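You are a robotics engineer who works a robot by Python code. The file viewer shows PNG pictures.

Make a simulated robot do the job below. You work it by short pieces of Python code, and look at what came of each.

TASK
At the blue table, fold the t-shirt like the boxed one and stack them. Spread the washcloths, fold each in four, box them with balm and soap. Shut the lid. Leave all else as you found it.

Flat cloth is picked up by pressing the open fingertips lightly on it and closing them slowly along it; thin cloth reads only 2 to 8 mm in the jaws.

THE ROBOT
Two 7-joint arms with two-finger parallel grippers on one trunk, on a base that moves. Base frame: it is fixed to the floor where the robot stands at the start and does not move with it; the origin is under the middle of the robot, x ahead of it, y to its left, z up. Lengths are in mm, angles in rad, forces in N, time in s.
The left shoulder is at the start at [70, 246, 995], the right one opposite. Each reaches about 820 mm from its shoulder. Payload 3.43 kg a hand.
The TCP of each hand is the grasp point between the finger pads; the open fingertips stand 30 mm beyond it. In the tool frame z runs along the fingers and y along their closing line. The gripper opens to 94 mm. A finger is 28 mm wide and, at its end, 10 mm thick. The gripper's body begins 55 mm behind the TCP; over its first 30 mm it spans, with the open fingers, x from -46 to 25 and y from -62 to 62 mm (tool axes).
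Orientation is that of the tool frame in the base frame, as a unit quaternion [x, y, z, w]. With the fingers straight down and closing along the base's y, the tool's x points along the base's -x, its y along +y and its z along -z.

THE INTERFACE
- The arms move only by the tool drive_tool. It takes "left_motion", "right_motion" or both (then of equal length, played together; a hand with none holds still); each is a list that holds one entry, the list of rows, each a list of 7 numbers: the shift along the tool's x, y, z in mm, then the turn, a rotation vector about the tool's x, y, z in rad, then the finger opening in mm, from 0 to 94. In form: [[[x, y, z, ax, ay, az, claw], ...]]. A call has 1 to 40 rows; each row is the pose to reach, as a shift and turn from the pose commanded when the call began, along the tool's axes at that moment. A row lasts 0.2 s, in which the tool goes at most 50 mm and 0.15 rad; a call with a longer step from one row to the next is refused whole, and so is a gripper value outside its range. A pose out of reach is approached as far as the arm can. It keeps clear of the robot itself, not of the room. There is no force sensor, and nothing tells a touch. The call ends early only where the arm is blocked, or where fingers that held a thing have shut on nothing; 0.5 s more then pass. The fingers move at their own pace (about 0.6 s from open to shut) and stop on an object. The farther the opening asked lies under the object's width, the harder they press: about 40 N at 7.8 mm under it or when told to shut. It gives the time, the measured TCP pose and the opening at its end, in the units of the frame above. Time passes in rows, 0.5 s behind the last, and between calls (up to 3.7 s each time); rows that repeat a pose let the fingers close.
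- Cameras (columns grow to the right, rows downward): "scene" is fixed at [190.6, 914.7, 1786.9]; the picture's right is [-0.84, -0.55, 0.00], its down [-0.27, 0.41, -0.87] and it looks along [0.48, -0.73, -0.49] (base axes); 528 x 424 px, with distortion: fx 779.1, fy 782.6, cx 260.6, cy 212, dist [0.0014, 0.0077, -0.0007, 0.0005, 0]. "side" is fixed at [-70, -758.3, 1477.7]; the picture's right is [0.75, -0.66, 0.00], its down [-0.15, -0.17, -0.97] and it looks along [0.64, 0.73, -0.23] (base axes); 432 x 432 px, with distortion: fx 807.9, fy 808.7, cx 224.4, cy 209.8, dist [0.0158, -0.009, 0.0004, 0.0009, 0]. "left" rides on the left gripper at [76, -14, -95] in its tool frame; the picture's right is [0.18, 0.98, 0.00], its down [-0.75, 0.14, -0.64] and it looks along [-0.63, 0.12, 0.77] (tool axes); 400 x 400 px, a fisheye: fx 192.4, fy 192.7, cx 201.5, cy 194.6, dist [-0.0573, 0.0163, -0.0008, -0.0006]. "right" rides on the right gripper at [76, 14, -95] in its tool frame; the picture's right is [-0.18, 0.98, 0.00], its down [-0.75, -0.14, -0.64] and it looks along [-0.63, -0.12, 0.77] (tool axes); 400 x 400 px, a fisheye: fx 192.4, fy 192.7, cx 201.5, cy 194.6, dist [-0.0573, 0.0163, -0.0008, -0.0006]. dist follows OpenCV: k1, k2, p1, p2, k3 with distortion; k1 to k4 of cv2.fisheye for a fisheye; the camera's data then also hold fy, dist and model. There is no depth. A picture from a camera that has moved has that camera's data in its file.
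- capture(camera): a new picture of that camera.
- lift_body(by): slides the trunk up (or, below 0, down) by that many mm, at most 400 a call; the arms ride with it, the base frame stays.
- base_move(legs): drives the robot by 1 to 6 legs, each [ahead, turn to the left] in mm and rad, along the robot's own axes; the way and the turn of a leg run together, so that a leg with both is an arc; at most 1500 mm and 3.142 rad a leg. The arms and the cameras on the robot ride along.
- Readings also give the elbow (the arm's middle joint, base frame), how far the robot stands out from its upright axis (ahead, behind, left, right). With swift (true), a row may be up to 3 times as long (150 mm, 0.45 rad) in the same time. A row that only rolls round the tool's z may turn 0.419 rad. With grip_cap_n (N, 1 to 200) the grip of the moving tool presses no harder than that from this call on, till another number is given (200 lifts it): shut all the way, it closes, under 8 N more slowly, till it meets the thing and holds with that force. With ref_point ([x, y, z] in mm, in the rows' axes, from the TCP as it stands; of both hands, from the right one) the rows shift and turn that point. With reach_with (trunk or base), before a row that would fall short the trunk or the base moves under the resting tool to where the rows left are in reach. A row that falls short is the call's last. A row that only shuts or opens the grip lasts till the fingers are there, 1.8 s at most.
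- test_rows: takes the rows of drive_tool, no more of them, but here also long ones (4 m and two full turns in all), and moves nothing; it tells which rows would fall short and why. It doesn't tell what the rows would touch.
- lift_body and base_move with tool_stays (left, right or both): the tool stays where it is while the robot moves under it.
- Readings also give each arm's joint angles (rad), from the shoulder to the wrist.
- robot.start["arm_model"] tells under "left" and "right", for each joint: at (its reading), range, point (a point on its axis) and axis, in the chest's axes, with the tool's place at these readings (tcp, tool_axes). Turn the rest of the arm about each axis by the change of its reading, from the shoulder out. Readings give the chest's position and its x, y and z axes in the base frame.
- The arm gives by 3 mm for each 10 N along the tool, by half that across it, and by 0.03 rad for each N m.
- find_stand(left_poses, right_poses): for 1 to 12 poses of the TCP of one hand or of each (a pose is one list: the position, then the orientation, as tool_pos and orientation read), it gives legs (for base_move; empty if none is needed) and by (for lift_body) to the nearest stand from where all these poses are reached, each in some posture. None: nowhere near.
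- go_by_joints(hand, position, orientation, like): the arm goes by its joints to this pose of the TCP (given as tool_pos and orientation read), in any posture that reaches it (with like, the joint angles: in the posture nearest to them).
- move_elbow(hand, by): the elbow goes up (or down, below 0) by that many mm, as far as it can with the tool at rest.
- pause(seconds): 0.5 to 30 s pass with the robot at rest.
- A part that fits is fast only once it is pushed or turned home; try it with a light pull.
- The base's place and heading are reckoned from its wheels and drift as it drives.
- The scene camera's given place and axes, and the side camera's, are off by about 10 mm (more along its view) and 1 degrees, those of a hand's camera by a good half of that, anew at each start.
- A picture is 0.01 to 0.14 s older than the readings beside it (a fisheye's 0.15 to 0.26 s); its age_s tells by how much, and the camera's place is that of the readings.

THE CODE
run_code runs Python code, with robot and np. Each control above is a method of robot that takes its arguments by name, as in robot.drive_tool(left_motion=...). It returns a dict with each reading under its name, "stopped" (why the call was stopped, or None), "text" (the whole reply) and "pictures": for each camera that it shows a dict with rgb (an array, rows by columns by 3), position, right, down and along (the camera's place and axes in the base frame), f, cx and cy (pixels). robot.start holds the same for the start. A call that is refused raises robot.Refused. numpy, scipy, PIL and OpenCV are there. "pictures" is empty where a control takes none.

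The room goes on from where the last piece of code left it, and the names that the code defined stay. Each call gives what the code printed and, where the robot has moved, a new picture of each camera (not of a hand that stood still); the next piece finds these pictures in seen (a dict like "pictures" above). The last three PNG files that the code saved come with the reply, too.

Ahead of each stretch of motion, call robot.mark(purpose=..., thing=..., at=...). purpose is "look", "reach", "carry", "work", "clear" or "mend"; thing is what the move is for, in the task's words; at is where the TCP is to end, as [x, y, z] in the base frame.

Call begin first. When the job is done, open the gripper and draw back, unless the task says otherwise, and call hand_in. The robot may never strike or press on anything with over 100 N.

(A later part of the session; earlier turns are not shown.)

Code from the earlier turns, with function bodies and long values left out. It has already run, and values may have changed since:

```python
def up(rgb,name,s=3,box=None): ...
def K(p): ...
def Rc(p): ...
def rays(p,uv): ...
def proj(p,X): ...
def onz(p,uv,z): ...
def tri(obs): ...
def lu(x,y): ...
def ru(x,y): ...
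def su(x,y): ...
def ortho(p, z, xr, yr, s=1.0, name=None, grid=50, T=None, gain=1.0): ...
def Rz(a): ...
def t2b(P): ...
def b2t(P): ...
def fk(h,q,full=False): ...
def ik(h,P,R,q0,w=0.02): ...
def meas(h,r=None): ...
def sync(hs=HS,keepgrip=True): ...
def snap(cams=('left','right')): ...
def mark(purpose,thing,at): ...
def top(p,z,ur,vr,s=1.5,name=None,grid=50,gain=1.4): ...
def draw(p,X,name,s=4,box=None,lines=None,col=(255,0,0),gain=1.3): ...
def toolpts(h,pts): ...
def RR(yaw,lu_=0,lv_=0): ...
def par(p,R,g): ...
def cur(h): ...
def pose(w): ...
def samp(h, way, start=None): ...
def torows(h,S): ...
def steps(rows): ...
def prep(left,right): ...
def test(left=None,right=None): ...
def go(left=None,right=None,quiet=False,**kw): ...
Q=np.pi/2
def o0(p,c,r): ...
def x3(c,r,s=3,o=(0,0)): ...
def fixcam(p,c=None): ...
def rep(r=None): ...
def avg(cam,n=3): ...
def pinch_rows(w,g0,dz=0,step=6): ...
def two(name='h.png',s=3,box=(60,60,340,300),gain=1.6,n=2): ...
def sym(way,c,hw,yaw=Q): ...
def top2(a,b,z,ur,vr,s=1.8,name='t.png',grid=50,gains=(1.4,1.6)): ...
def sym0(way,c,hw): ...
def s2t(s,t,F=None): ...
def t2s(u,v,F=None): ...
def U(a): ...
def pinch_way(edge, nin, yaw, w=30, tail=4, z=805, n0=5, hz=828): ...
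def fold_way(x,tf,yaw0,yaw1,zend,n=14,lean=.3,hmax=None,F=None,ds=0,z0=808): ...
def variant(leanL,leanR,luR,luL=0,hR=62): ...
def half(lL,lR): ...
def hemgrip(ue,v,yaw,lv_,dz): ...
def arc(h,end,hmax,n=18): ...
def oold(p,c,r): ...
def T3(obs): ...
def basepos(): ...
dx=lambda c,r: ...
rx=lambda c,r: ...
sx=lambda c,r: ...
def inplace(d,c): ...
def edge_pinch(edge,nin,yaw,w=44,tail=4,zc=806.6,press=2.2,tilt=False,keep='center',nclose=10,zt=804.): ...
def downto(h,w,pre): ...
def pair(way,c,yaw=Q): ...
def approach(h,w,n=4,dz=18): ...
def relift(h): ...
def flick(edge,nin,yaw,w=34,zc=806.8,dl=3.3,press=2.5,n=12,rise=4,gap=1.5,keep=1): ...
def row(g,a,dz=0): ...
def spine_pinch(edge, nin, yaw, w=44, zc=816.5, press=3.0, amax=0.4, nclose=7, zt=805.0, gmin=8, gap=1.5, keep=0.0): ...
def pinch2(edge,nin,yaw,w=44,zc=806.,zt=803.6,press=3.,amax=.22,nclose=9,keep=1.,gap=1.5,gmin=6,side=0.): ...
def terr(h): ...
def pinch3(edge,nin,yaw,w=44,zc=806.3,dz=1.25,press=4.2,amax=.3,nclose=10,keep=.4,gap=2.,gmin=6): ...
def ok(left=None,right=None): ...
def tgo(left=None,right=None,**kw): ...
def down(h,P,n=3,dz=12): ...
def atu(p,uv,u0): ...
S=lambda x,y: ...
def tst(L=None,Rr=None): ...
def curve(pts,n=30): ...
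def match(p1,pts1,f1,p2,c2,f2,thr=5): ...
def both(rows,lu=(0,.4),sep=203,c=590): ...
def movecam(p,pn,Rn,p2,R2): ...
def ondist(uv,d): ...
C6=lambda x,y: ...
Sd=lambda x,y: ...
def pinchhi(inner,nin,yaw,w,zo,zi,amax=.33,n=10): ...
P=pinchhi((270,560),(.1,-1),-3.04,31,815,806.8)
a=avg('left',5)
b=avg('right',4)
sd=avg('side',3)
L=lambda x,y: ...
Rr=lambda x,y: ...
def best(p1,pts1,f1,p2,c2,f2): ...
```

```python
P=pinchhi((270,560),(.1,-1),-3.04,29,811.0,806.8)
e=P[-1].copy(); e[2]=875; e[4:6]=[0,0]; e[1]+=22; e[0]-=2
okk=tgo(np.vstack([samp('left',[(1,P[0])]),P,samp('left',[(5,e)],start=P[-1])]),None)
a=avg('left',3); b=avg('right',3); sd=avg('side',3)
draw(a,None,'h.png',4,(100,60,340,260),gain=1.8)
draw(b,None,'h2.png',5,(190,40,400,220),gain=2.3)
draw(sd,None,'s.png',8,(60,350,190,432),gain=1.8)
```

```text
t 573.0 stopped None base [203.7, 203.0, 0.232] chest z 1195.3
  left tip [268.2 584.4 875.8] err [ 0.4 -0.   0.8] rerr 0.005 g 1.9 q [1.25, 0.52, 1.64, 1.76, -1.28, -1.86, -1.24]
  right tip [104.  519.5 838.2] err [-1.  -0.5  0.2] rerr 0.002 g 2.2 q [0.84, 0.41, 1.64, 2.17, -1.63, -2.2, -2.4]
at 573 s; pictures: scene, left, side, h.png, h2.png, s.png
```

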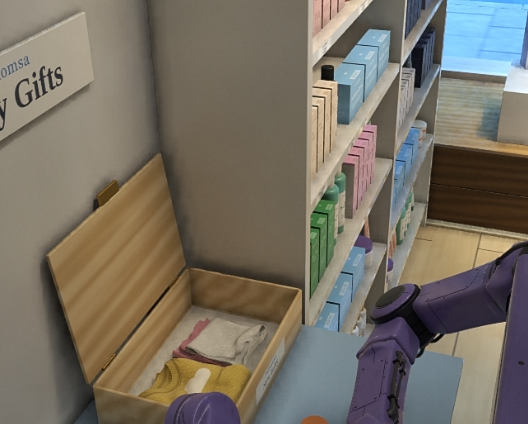

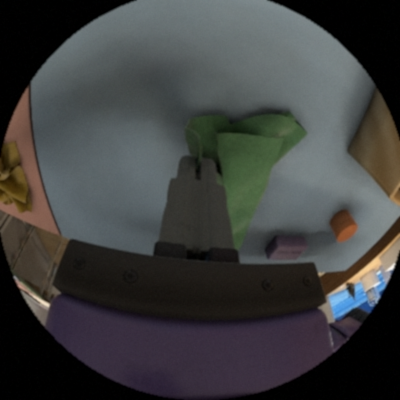

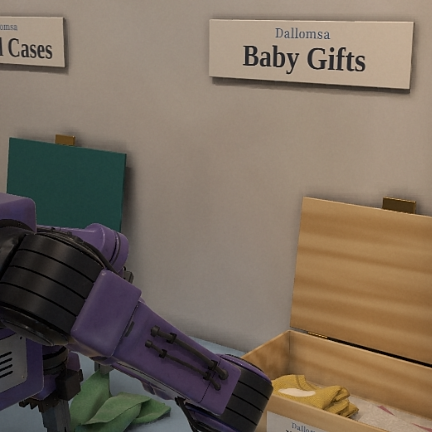

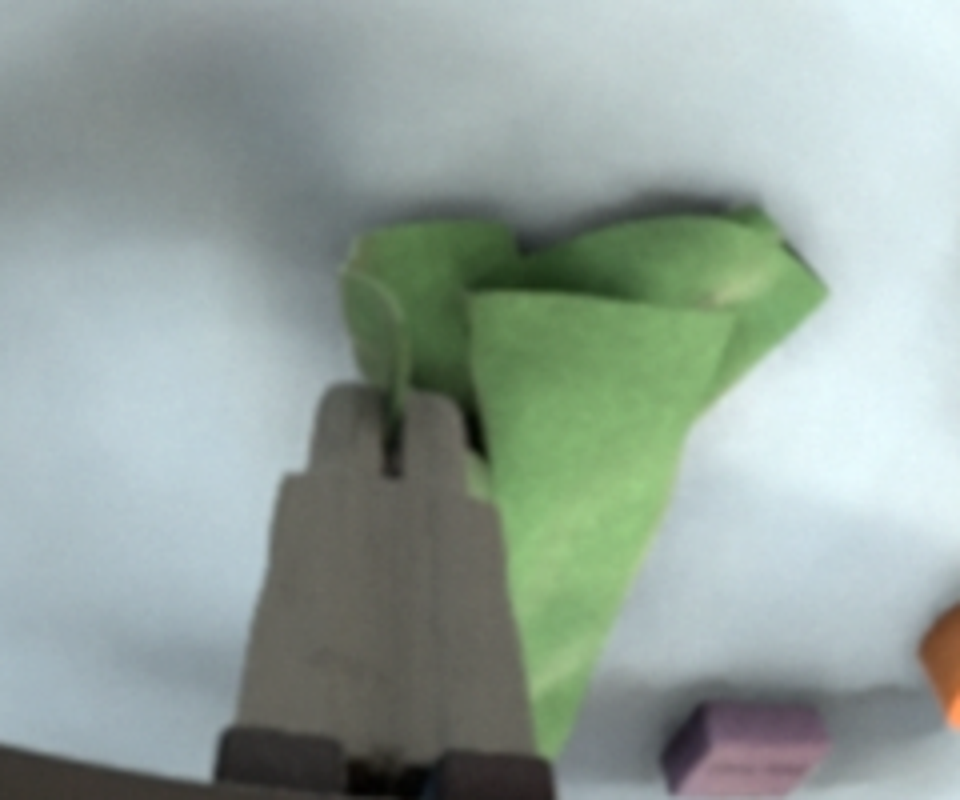

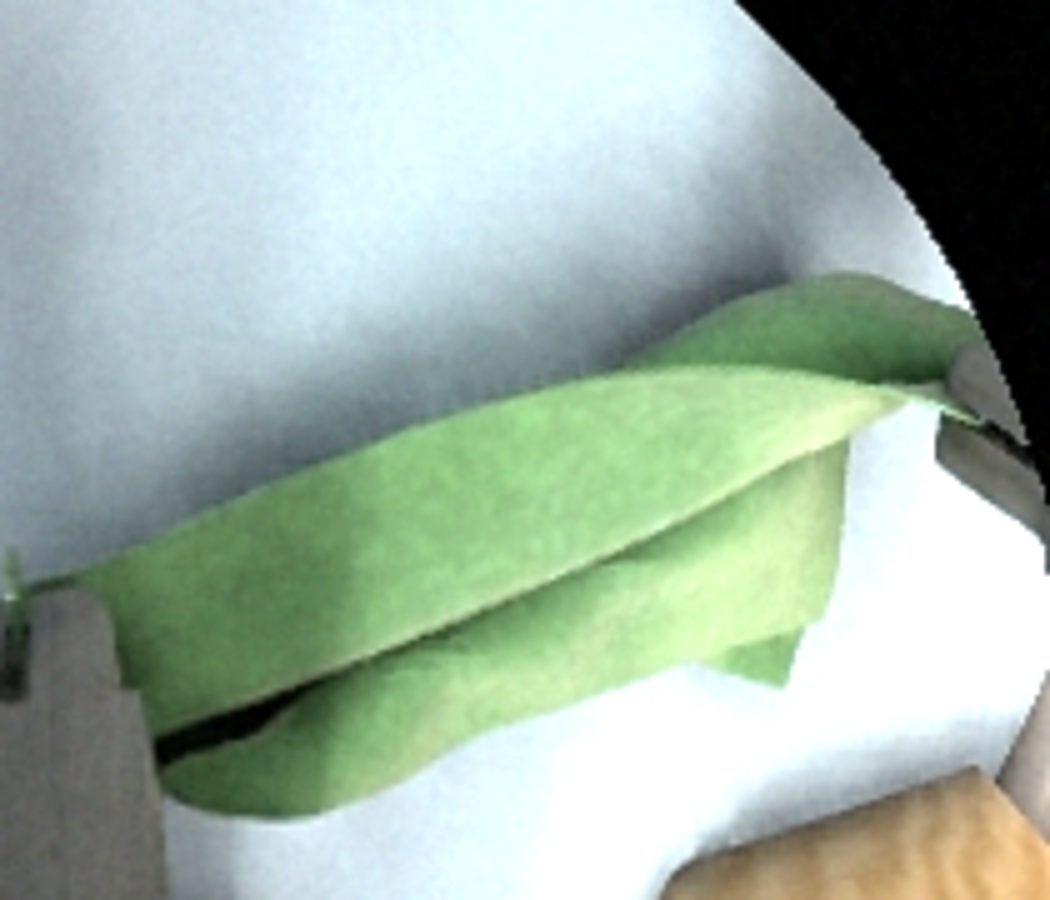

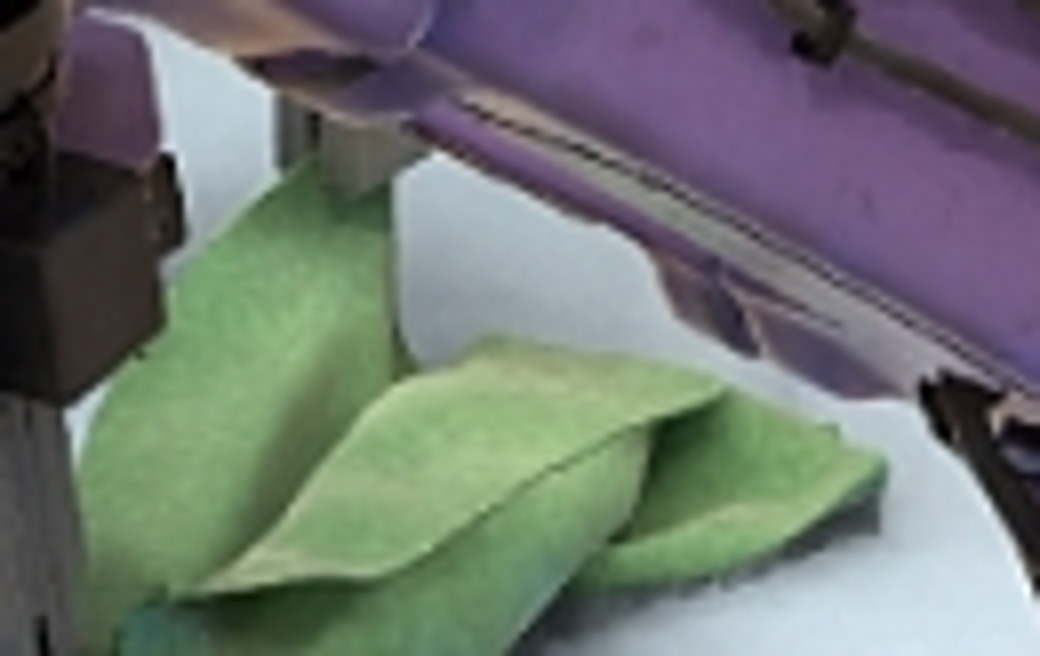

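```python
mark('work','green washcloth',(160,497,1062))
Rw=[(4,[108,512,905,4.55,.15,.03,0]),(7,[128,500,990,3.85,.22,.05,0]),(8,[160,495,1062,np.pi,.34,.05,0])]
Lw=[(4,[252,618,925,-2.65,0,0,0]),(7,[212,660,995,-2.1,0,0,0]),(8,[155,682,1062,-Q,-.03,0,0])]
SL,SR=samp('left',Lw),samp('right',Rw); print(np.linalg.norm(SL[:,:3]-SR[:,:3],axis=1).round(), SR[:,3].round(2))
okk=tgo(Lw,Rw)
a,b=two('h.png',s=2.2,box=(0,0,400,400),gain=1.5,n=2)
```

```text
[179. 178. 179. 180. 180. 180. 180. 181. 181. 181. 181. 180. 180. 180. 181. 183. 185. 186. 187.] [4.8 4.7 4.6 4.5 4.5 4.4 4.3 4.2 4.  4.  3.9 3.8 3.6 3.5 3.4 3.3 3.2 3.2 3.1]
t 577.5 stopped None base [203.7, 203.0, 0.232] chest z 1196.3
  left tip [ 155.4  681.8 1062.8] err [ 0.4 -0.3  0.8] rerr 0.002 g 1.9 q [1.88, 1.0, 1.54, 2.31, -0.6, -2.01, 0.39]
  right tip [ 159.3  494.6 1062. ] err [-0.6 -0.3  0.1] rerr 0.005 g 2.2 q [1.64, 0.51, 1.76, 2.33, -0.98, -2.14, -0.6]
at 578 s; pictures: scene, right, left, side, h.png
```

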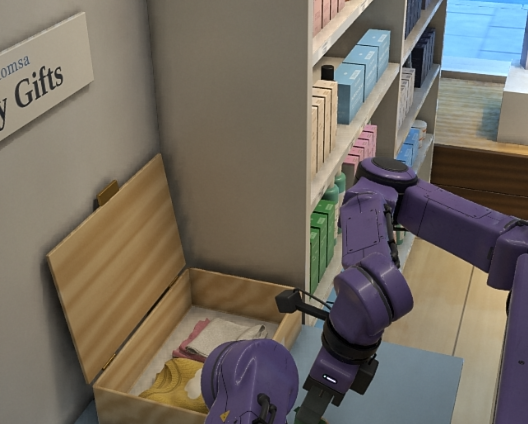

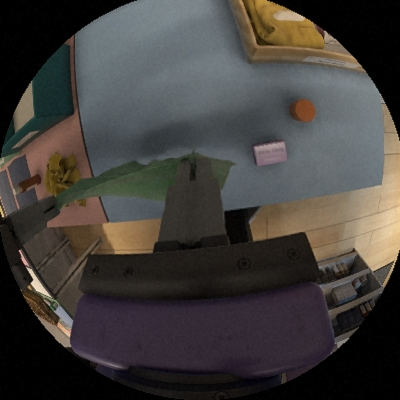

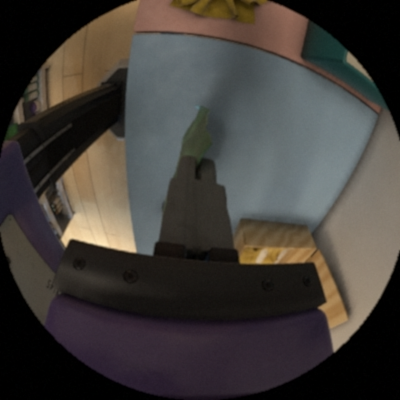

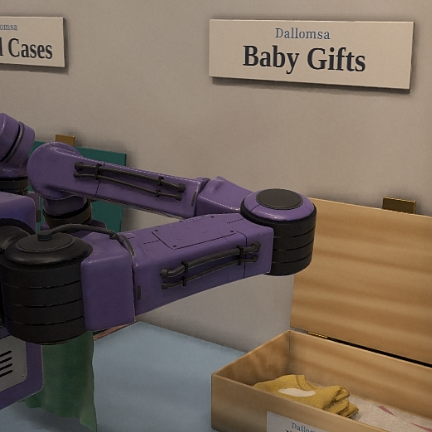

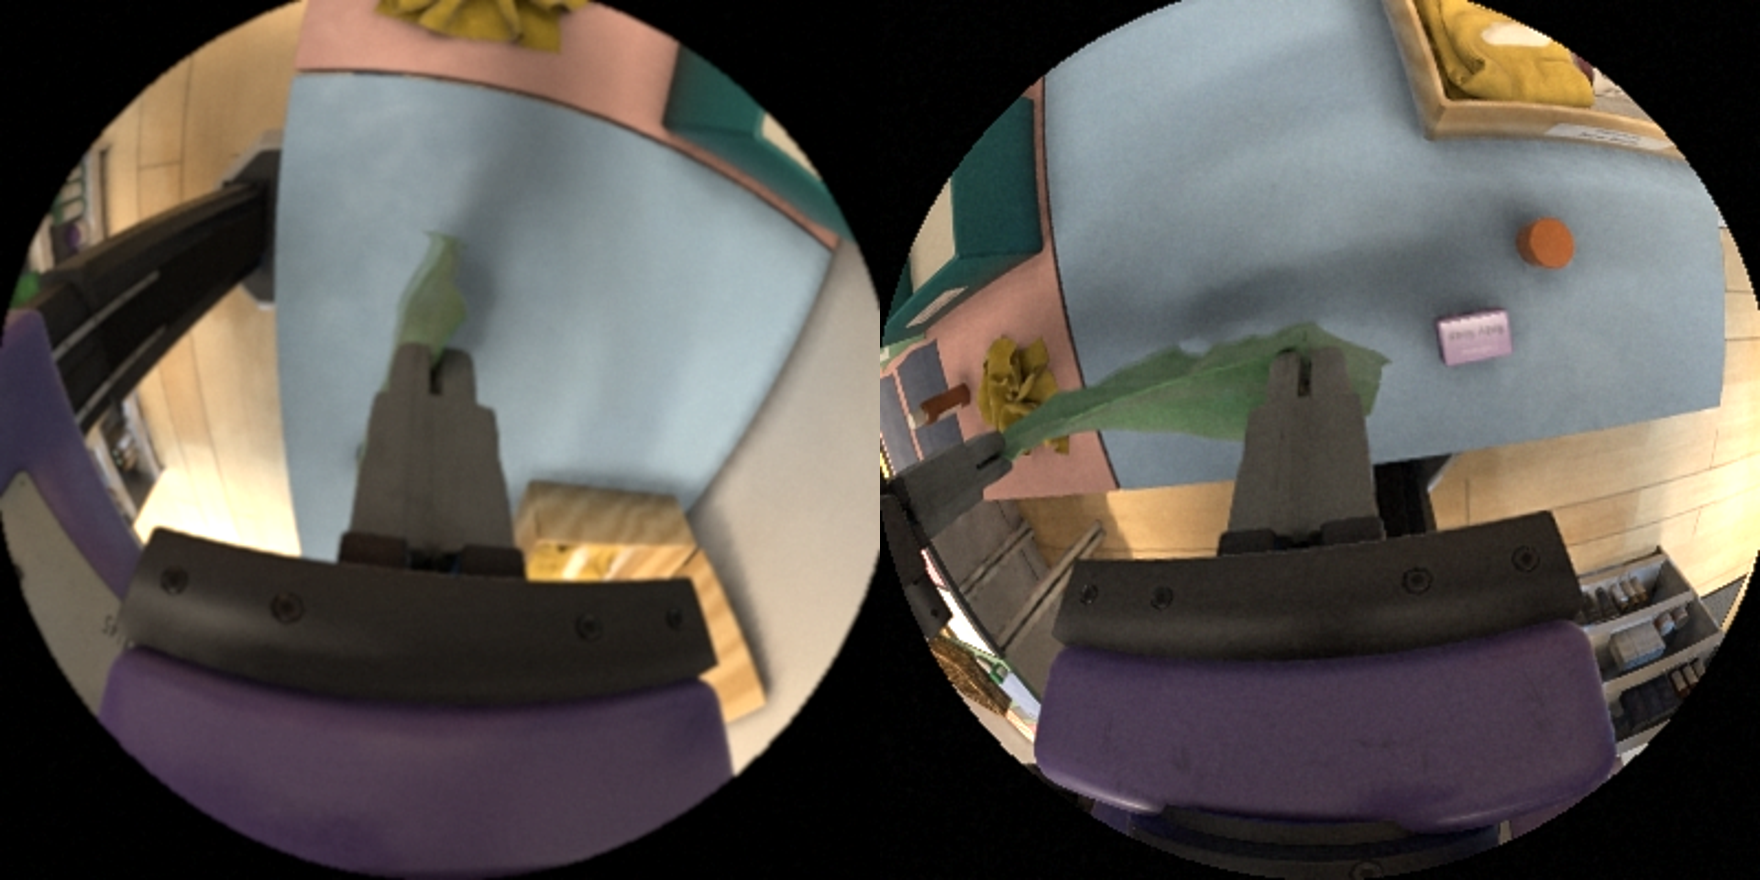

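```python
mark('work','green washcloth',(372,595,812))
Lw=[(3,[140,686,1046,-Q,-.05,0,0]),(2,[152,687,1026,-Q,-.07,0,0]),(5,[238,688,948,-Q,-.12,0,0]),(4,[322,688,866,-Q,-.18,0,0]),(3,[362,688,824,-Q,-.2,0,0]),(2,[374,688,812,-Q,-.2,0,0])]
Rw=[(3,[144,498,1050,np.pi,.3,.05,0]),(2,[155,499,1030,np.pi,.29,.05,0]),(5,[238,499,950,np.pi,.24,.07,0]),(4,[318,499,866,np.pi,.14,.1,0]),(3,[355,499,824,np.pi,.04,.1,0]),(2,[366,499,812,np.pi,0,.1,0])]
okk=tgo(Lw,Rw)
a,b=two('h.png',s=2.2,box=(0,0,400,400),gain=1.5,n=2)
top2(a,b,807,(100,420),(440,760),s=2.7,name='t.png',grid=20,gains=(1.5,1.8))
sd=avg('side',2); draw(sd,None,'s.png',6,(30,330,230,432),gain=1.8)
```

```text
t 583.2 stopped None base [203.7, 203.0, 0.232] chest z 1195.6
  left tip [374.2 687.6 813.7] err [ 0.1 -0.3  1.7] rerr 0.004 g 1.9 q [1.3, 0.4, 1.51, 1.03, -1.04, -1.76, -0.42]
  right tip [364.5 498.8 811.7] err [-1.5 -0.2 -0.3] rerr 0.002 g 2.2 q [1.07, 0.25, 1.83, 1.18, -1.48, -1.7, -1.72]
at 583 s; pictures: scene, right, left, side, h.png, t.png, s.png
```

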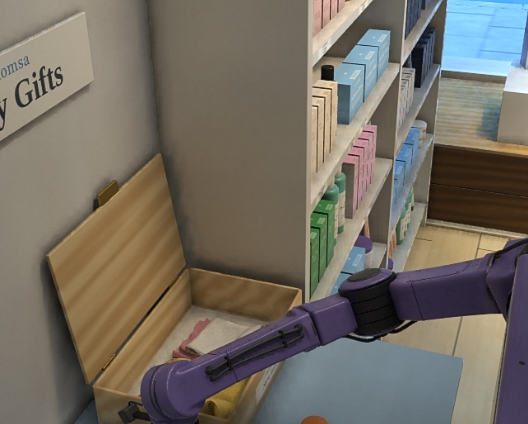

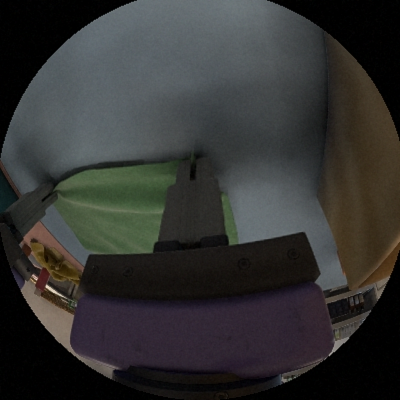

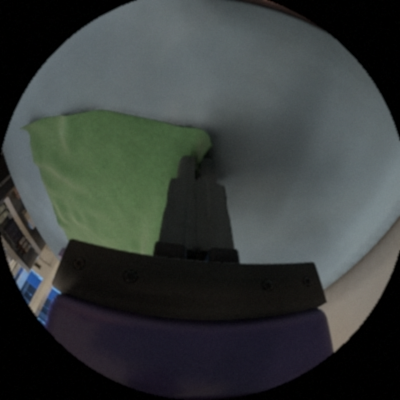

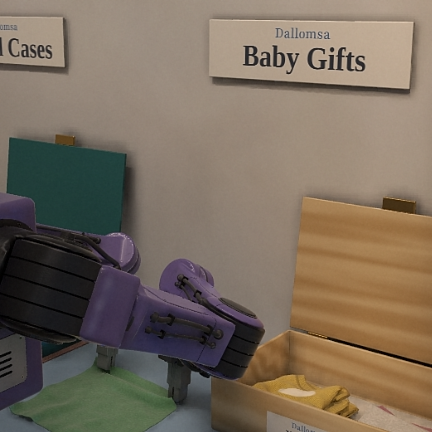

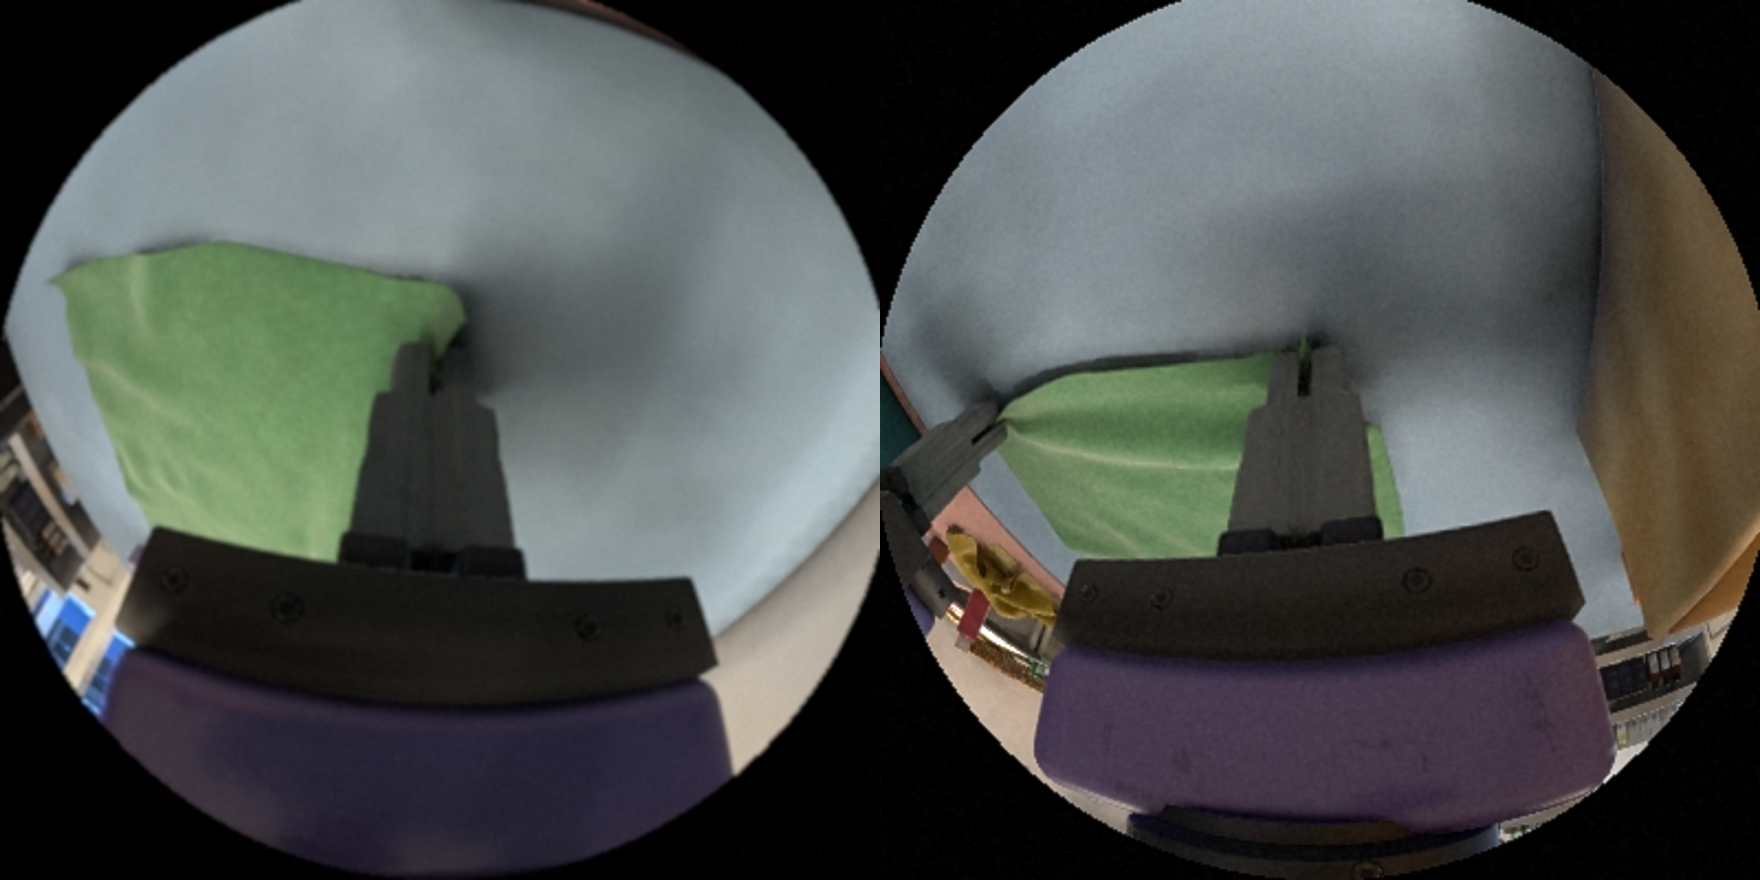

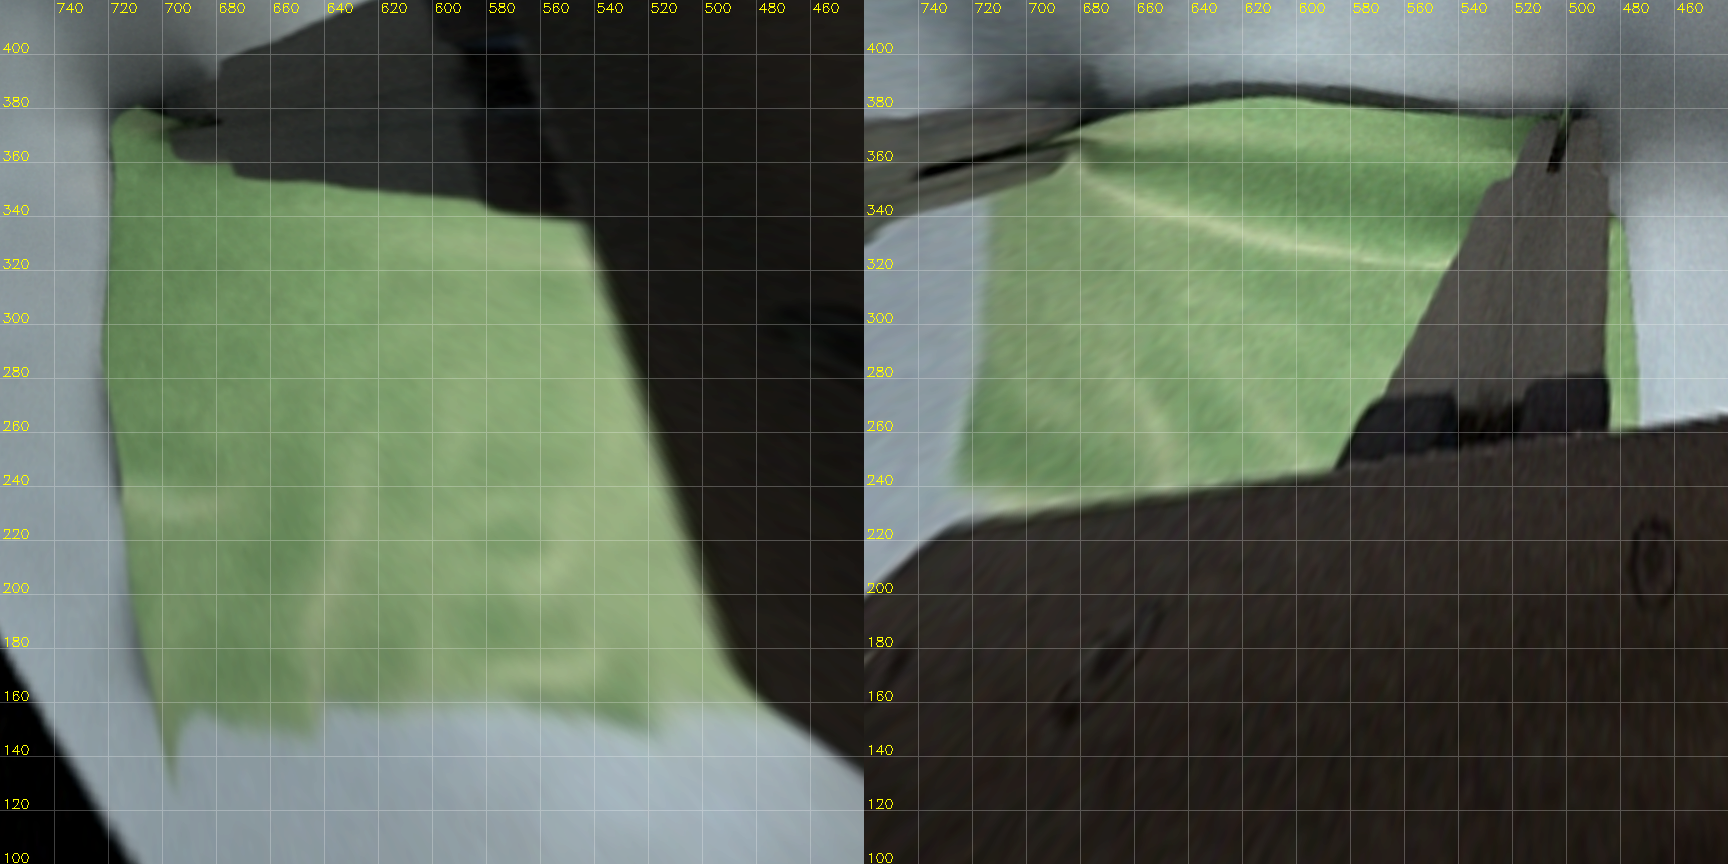

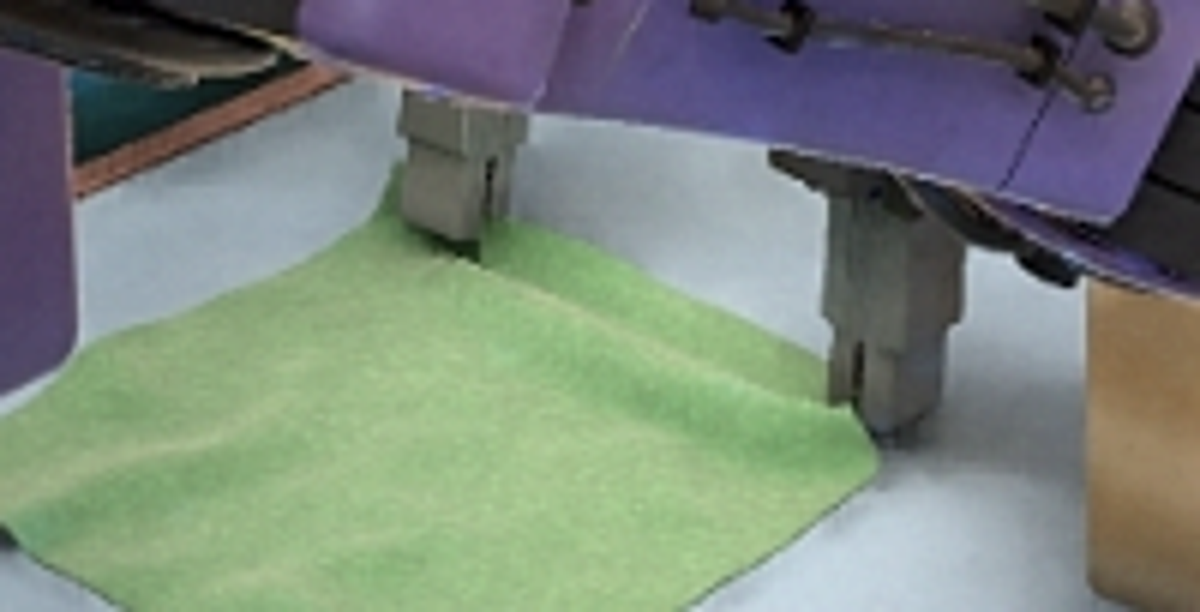

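```python
mark('clear','green washcloth',(398,688,850))
Lw=[(2,[376,688,810.5,-Q,-.15,0,16]),(1,[379,688,809.5,-Q,-.12,0,16]),(3,[404,689,809,-Q,-.08,0,18]),(3,[400,689,865,-Q,0,0,26])]
Rw=[(2,[366,497,810.5,np.pi,0,.08,16]),(1,[366,495,809.5,np.pi,0,.06,16]),(3,[368,472,809,np.pi,0,.0,18]),(3,[360,482,865,3.05,0,0,26])]
okk=tgo(Lw,Rw)
mark('reach','green washcloth',(170,590,865))
Lw=[(7,[280,690,905,-Q,.03,0,34]),(7,[172,688,868,-Q,.03,0,36])]
Rw=[(7,[275,487,905,2.3,.03,0,34]),(7,[172,488,868,Q,.03,0,36])]
okk=okk and tgo(Lw,Rw)
a,b=two('h.png',s=2.2,box=(0,0,400,400),gain=1.5,n=3)
top2(a,b,807,(110,420),(440,760),s=2.7,name='t.png',grid=20,gains=(1.5,1.8))
sd=avg('side',2); draw(sd,None,'s.png',6,(0,330,200,432),gain=1.8)
```

```text
t 585.7 stopped None base [203.7, 203.0, 0.232] chest z 1194.8
  left tip [400.4 688.8 865.8] err [ 0.4 -0.2  0.8] rerr 0.002 g 27.1 q [1.38, 0.52, 1.53, 1.24, -1.18, -1.67, -0.35]
  right tip [359.5 481.9 865. ] err [-0.6 -0.1  0. ] rerr 0.005 g 24.3 q [1.18, 0.29, 1.8, 1.3, -1.35, -1.91, -1.46]
t 589.0 stopped None base [203.7, 203.0, 0.232] chest z 1195.4
  left tip [172.1 687.8 868.5] err [-0.  -0.1  0.5] rerr 0.005 g 36.1 q [1.39, 1.0, 1.38, 2.27, -1.42, -1.62, 0.22]
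  right tip [171.3 487.3 867.7] err [-0.5 -0.6 -0.3] rerr 0.007 g 36.3 q [1.26, 0.53, 1.51, 2.06, -1.36, -1.83, 0.57]
at 589 s; pictures: scene, right, left, side, h.png, t.png, s.png
```

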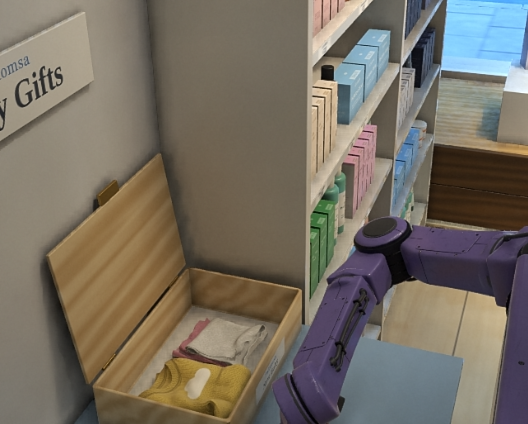

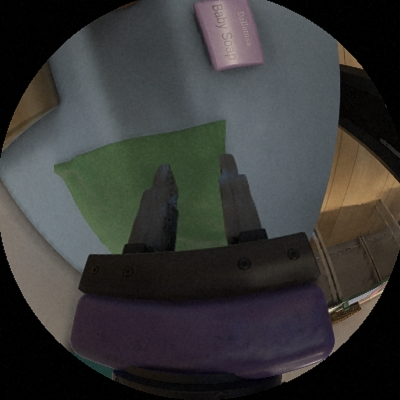

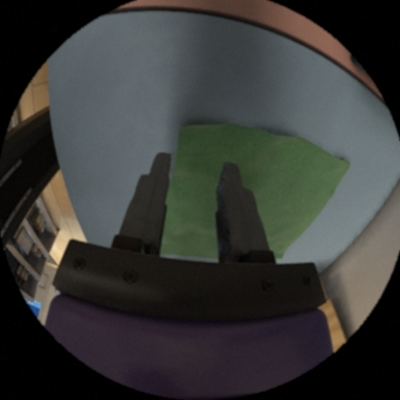

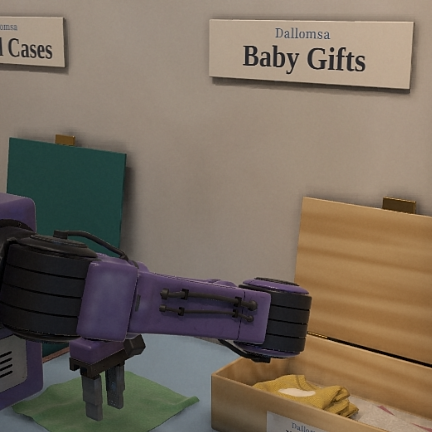

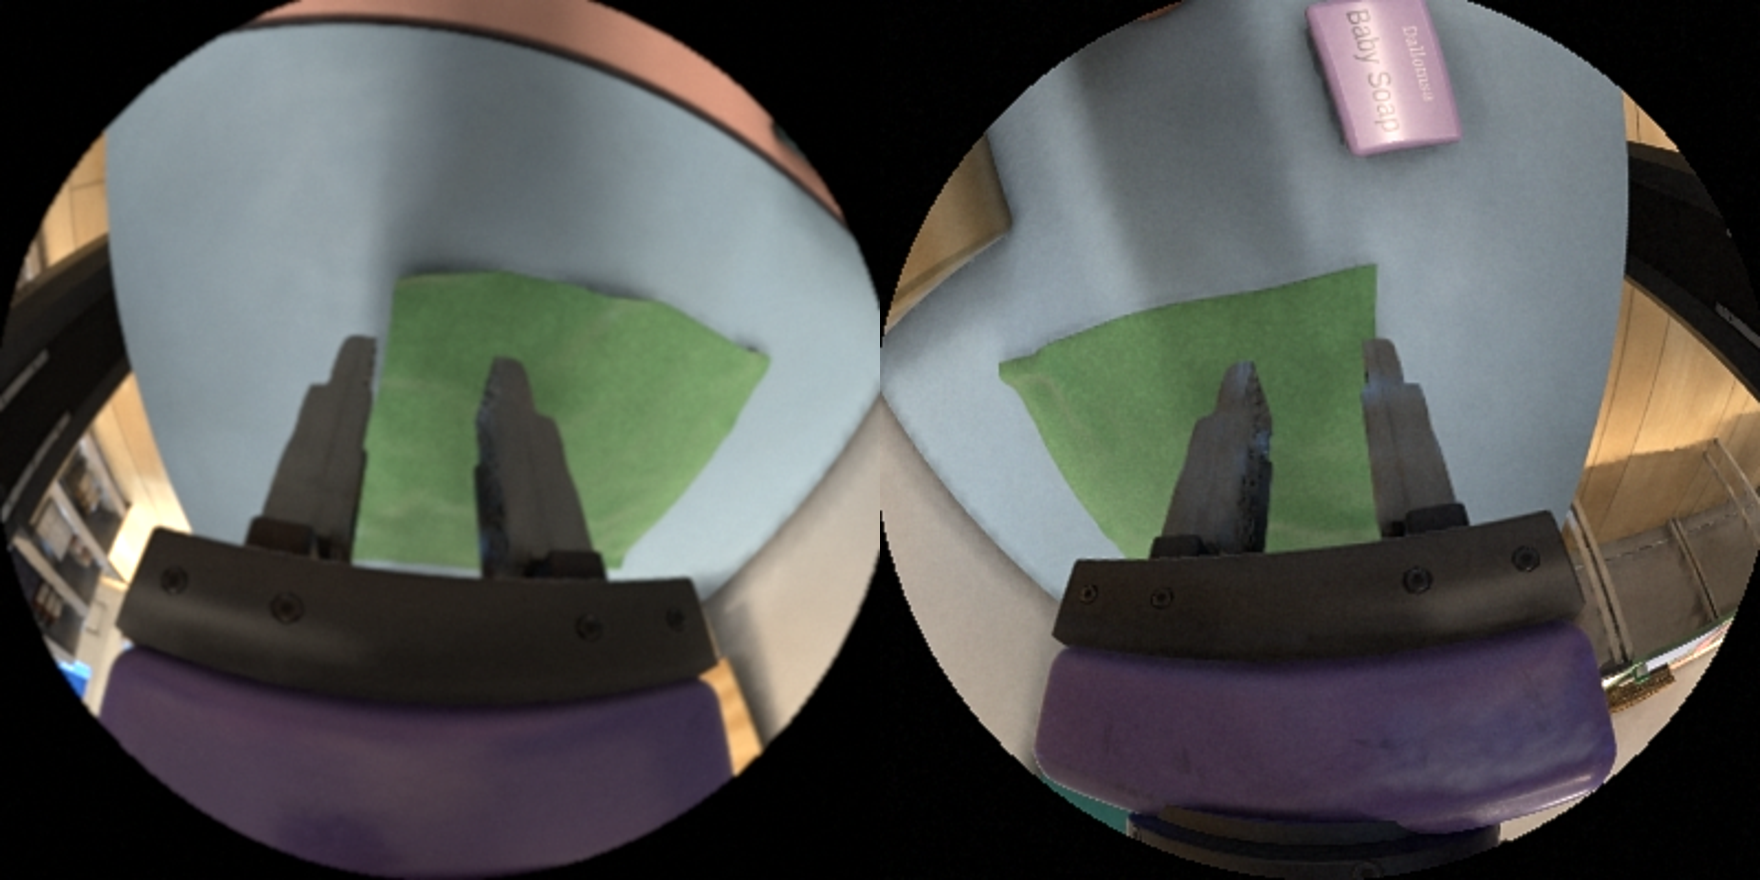

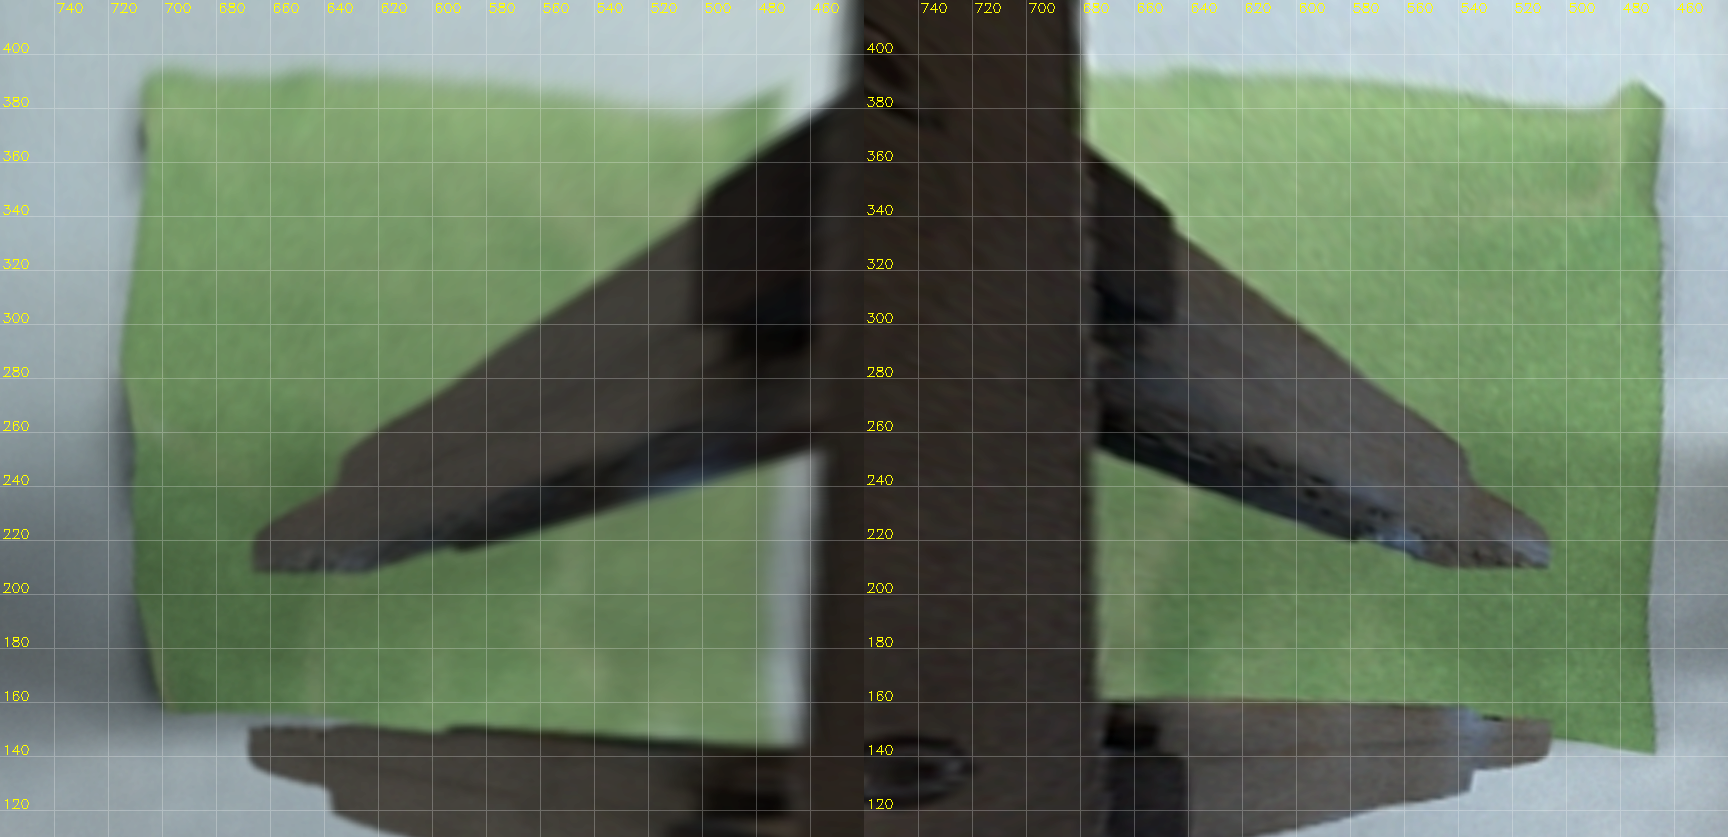

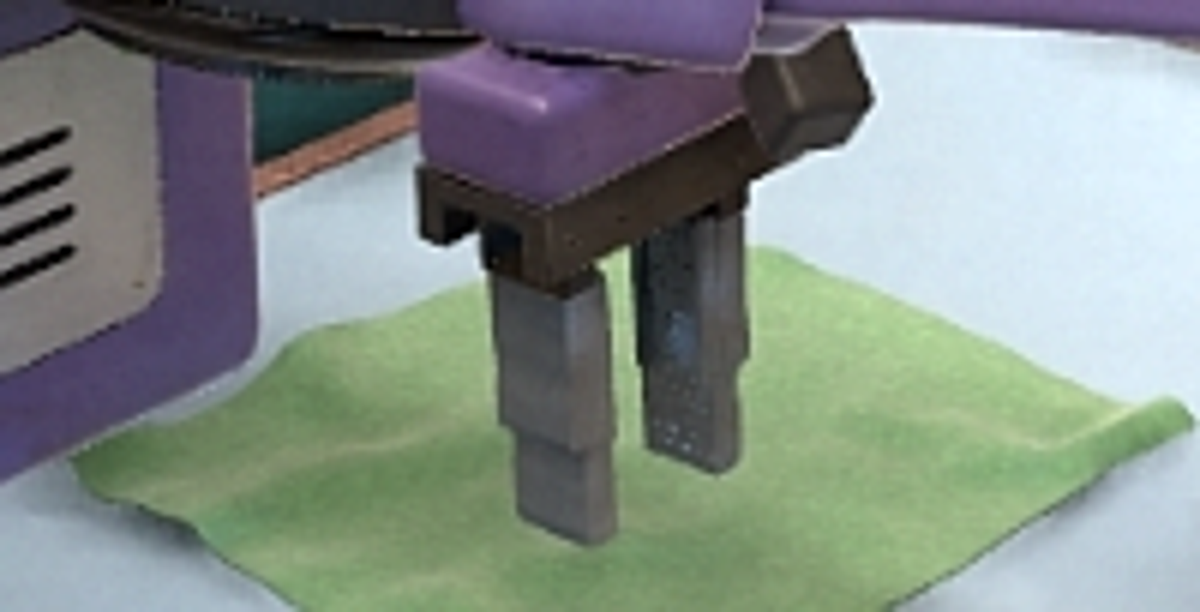

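```python
PL=pinch3((156.5,687),(1,0),-Q,w=36,dz=1.05,press=2.8,keep=.4,gap=3)
PR=pinch3((143.3,483),(.99,-.11),Q-.11,w=36,dz=1.05,press=2.8,keep=.4,gap=2.5)
mark('reach','green washcloth',(160,585,804))
okk=tgo(np.vstack([down('left',PL,n=3,dz=14),PL]),np.vstack([down('right',PR,n=3,dz=14),PR]))
AL=arc('left',[362,690,812.5,-Q,-.2,0,0],82,18); AR=arc('right',[352,483,812.5,Q,-.2,0,0],82,18)
print(ok(AL,AR))
mark('work','green washcloth',(357,586,812))
okk=okk and tgo(AL[:6],AR[:6])
a,b=two('h.png',s=3,box=(40,70,360,270),gain=1.6,n=1)
```

```text
t 593.5 stopped None base [203.7, 203.0, 0.232] chest z 1195.3
  left tip [177.5 686.2 806.1] err [ 0.  -0.8  2.6] rerr 0.003 g 2.5 q [1.25, 0.95, 1.33, 2.17, -1.66, -1.5, 0.19]
  right tip [163.2 480.3 806.2] err [-1.5 -0.3  2.7] rerr 0.009 g 2.4 q [1.14, 0.53, 1.44, 2.03, -1.61, -1.74, 0.65]
True
t 595.4 stopped None base [203.7, 203.0, 0.232] chest z 1195.7
  left tip [212.9 687.2 870.9] err [-0.1 -0.4  1. ] rerr 0.004 g 2.5 q [1.41, 0.92, 1.41, 2.1, -1.31, -1.64, 0.11]
  right tip [199.3 481.  870.6] err [-1.4  0.   0.7] rerr 0.002 g 2.4 q [1.28, 0.53, 1.53, 1.96, -1.3, -1.82, 0.55]
at 595 s; pictures: scene, right, left, side, h.png
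```

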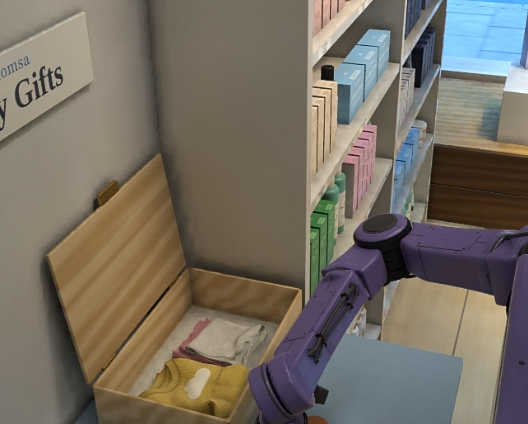

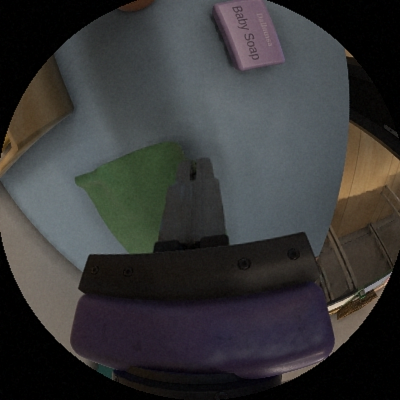

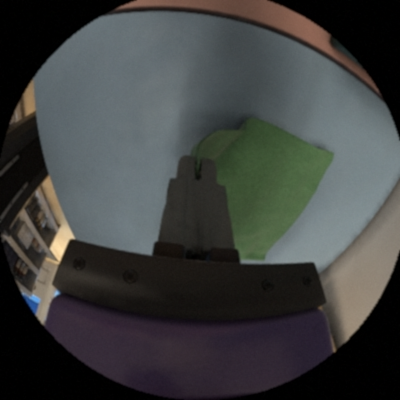

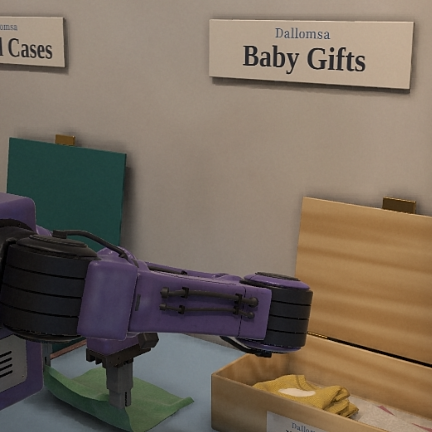

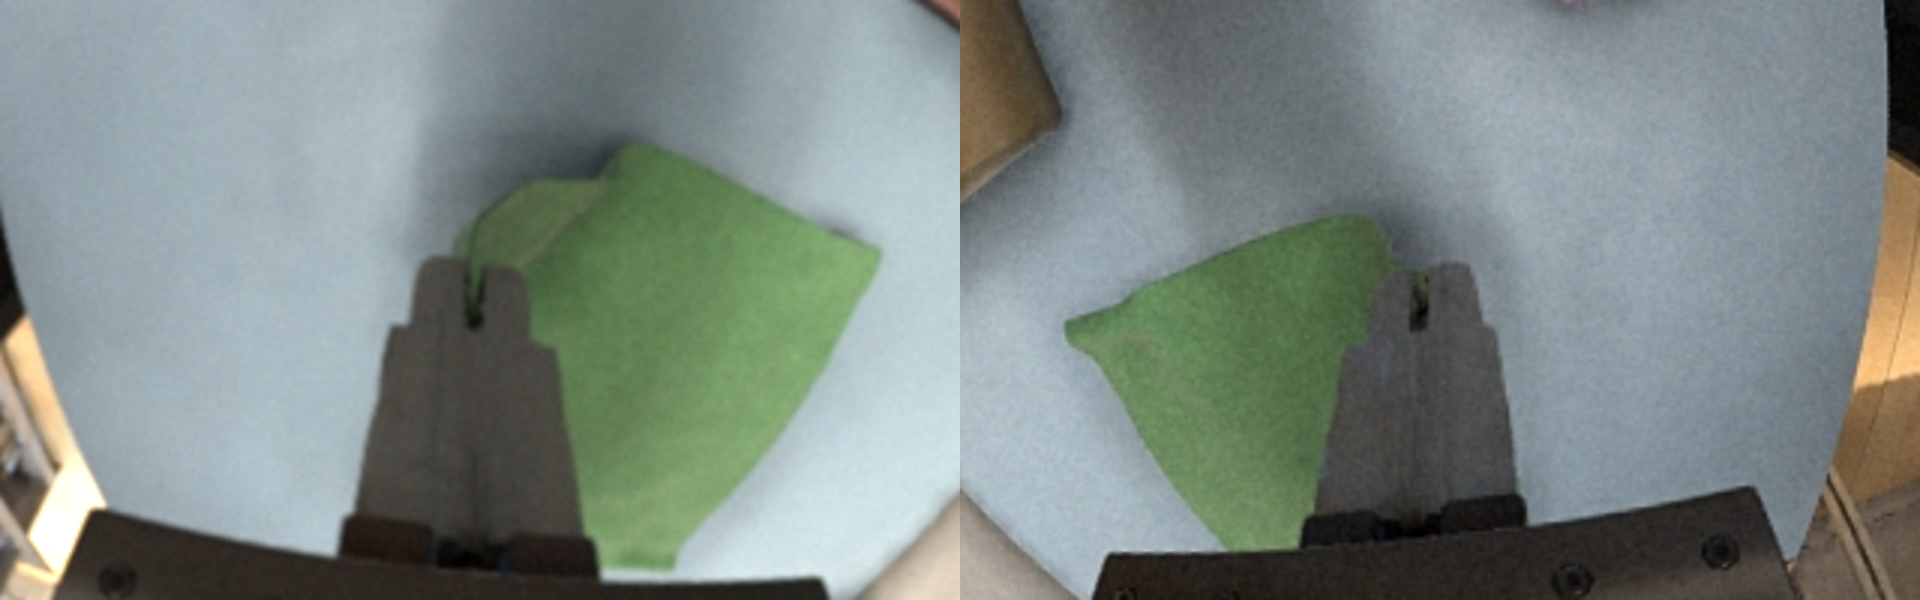

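```python
okk=tgo(AL[6:12],AR[6:12])
a,b=two('h.png',s=3,box=(40,70,360,270),gain=1.6,n=2)
top2(a,b,807,(220,420),(440,760),s=2.7,name='t.png',grid=20,gains=(1.5,1.8))
sd=avg('side',2); draw(sd,None,'s.png',6,(30,330,230,432),gain=1.8)
```

```text
t 597.1 stopped None base [203.7, 203.0, 0.232] chest z 1195.7
  left tip [326.6 689.3 876.2] err [-0.1 -0.1  0.8] rerr 0.006 g 2.5 q [1.43, 0.65, 1.47, 1.52, -1.05, -1.75, -0.18]
  right tip [314.7 482.8 875.1] err [-1.3  0.3 -0.3] rerr 0.002 g 2.4 q [1.29, 0.35, 1.64, 1.4, -1.11, -1.9, 0.14]
at 597 s; pictures: scene, right, left, side, h.png, t.png, s.png
```

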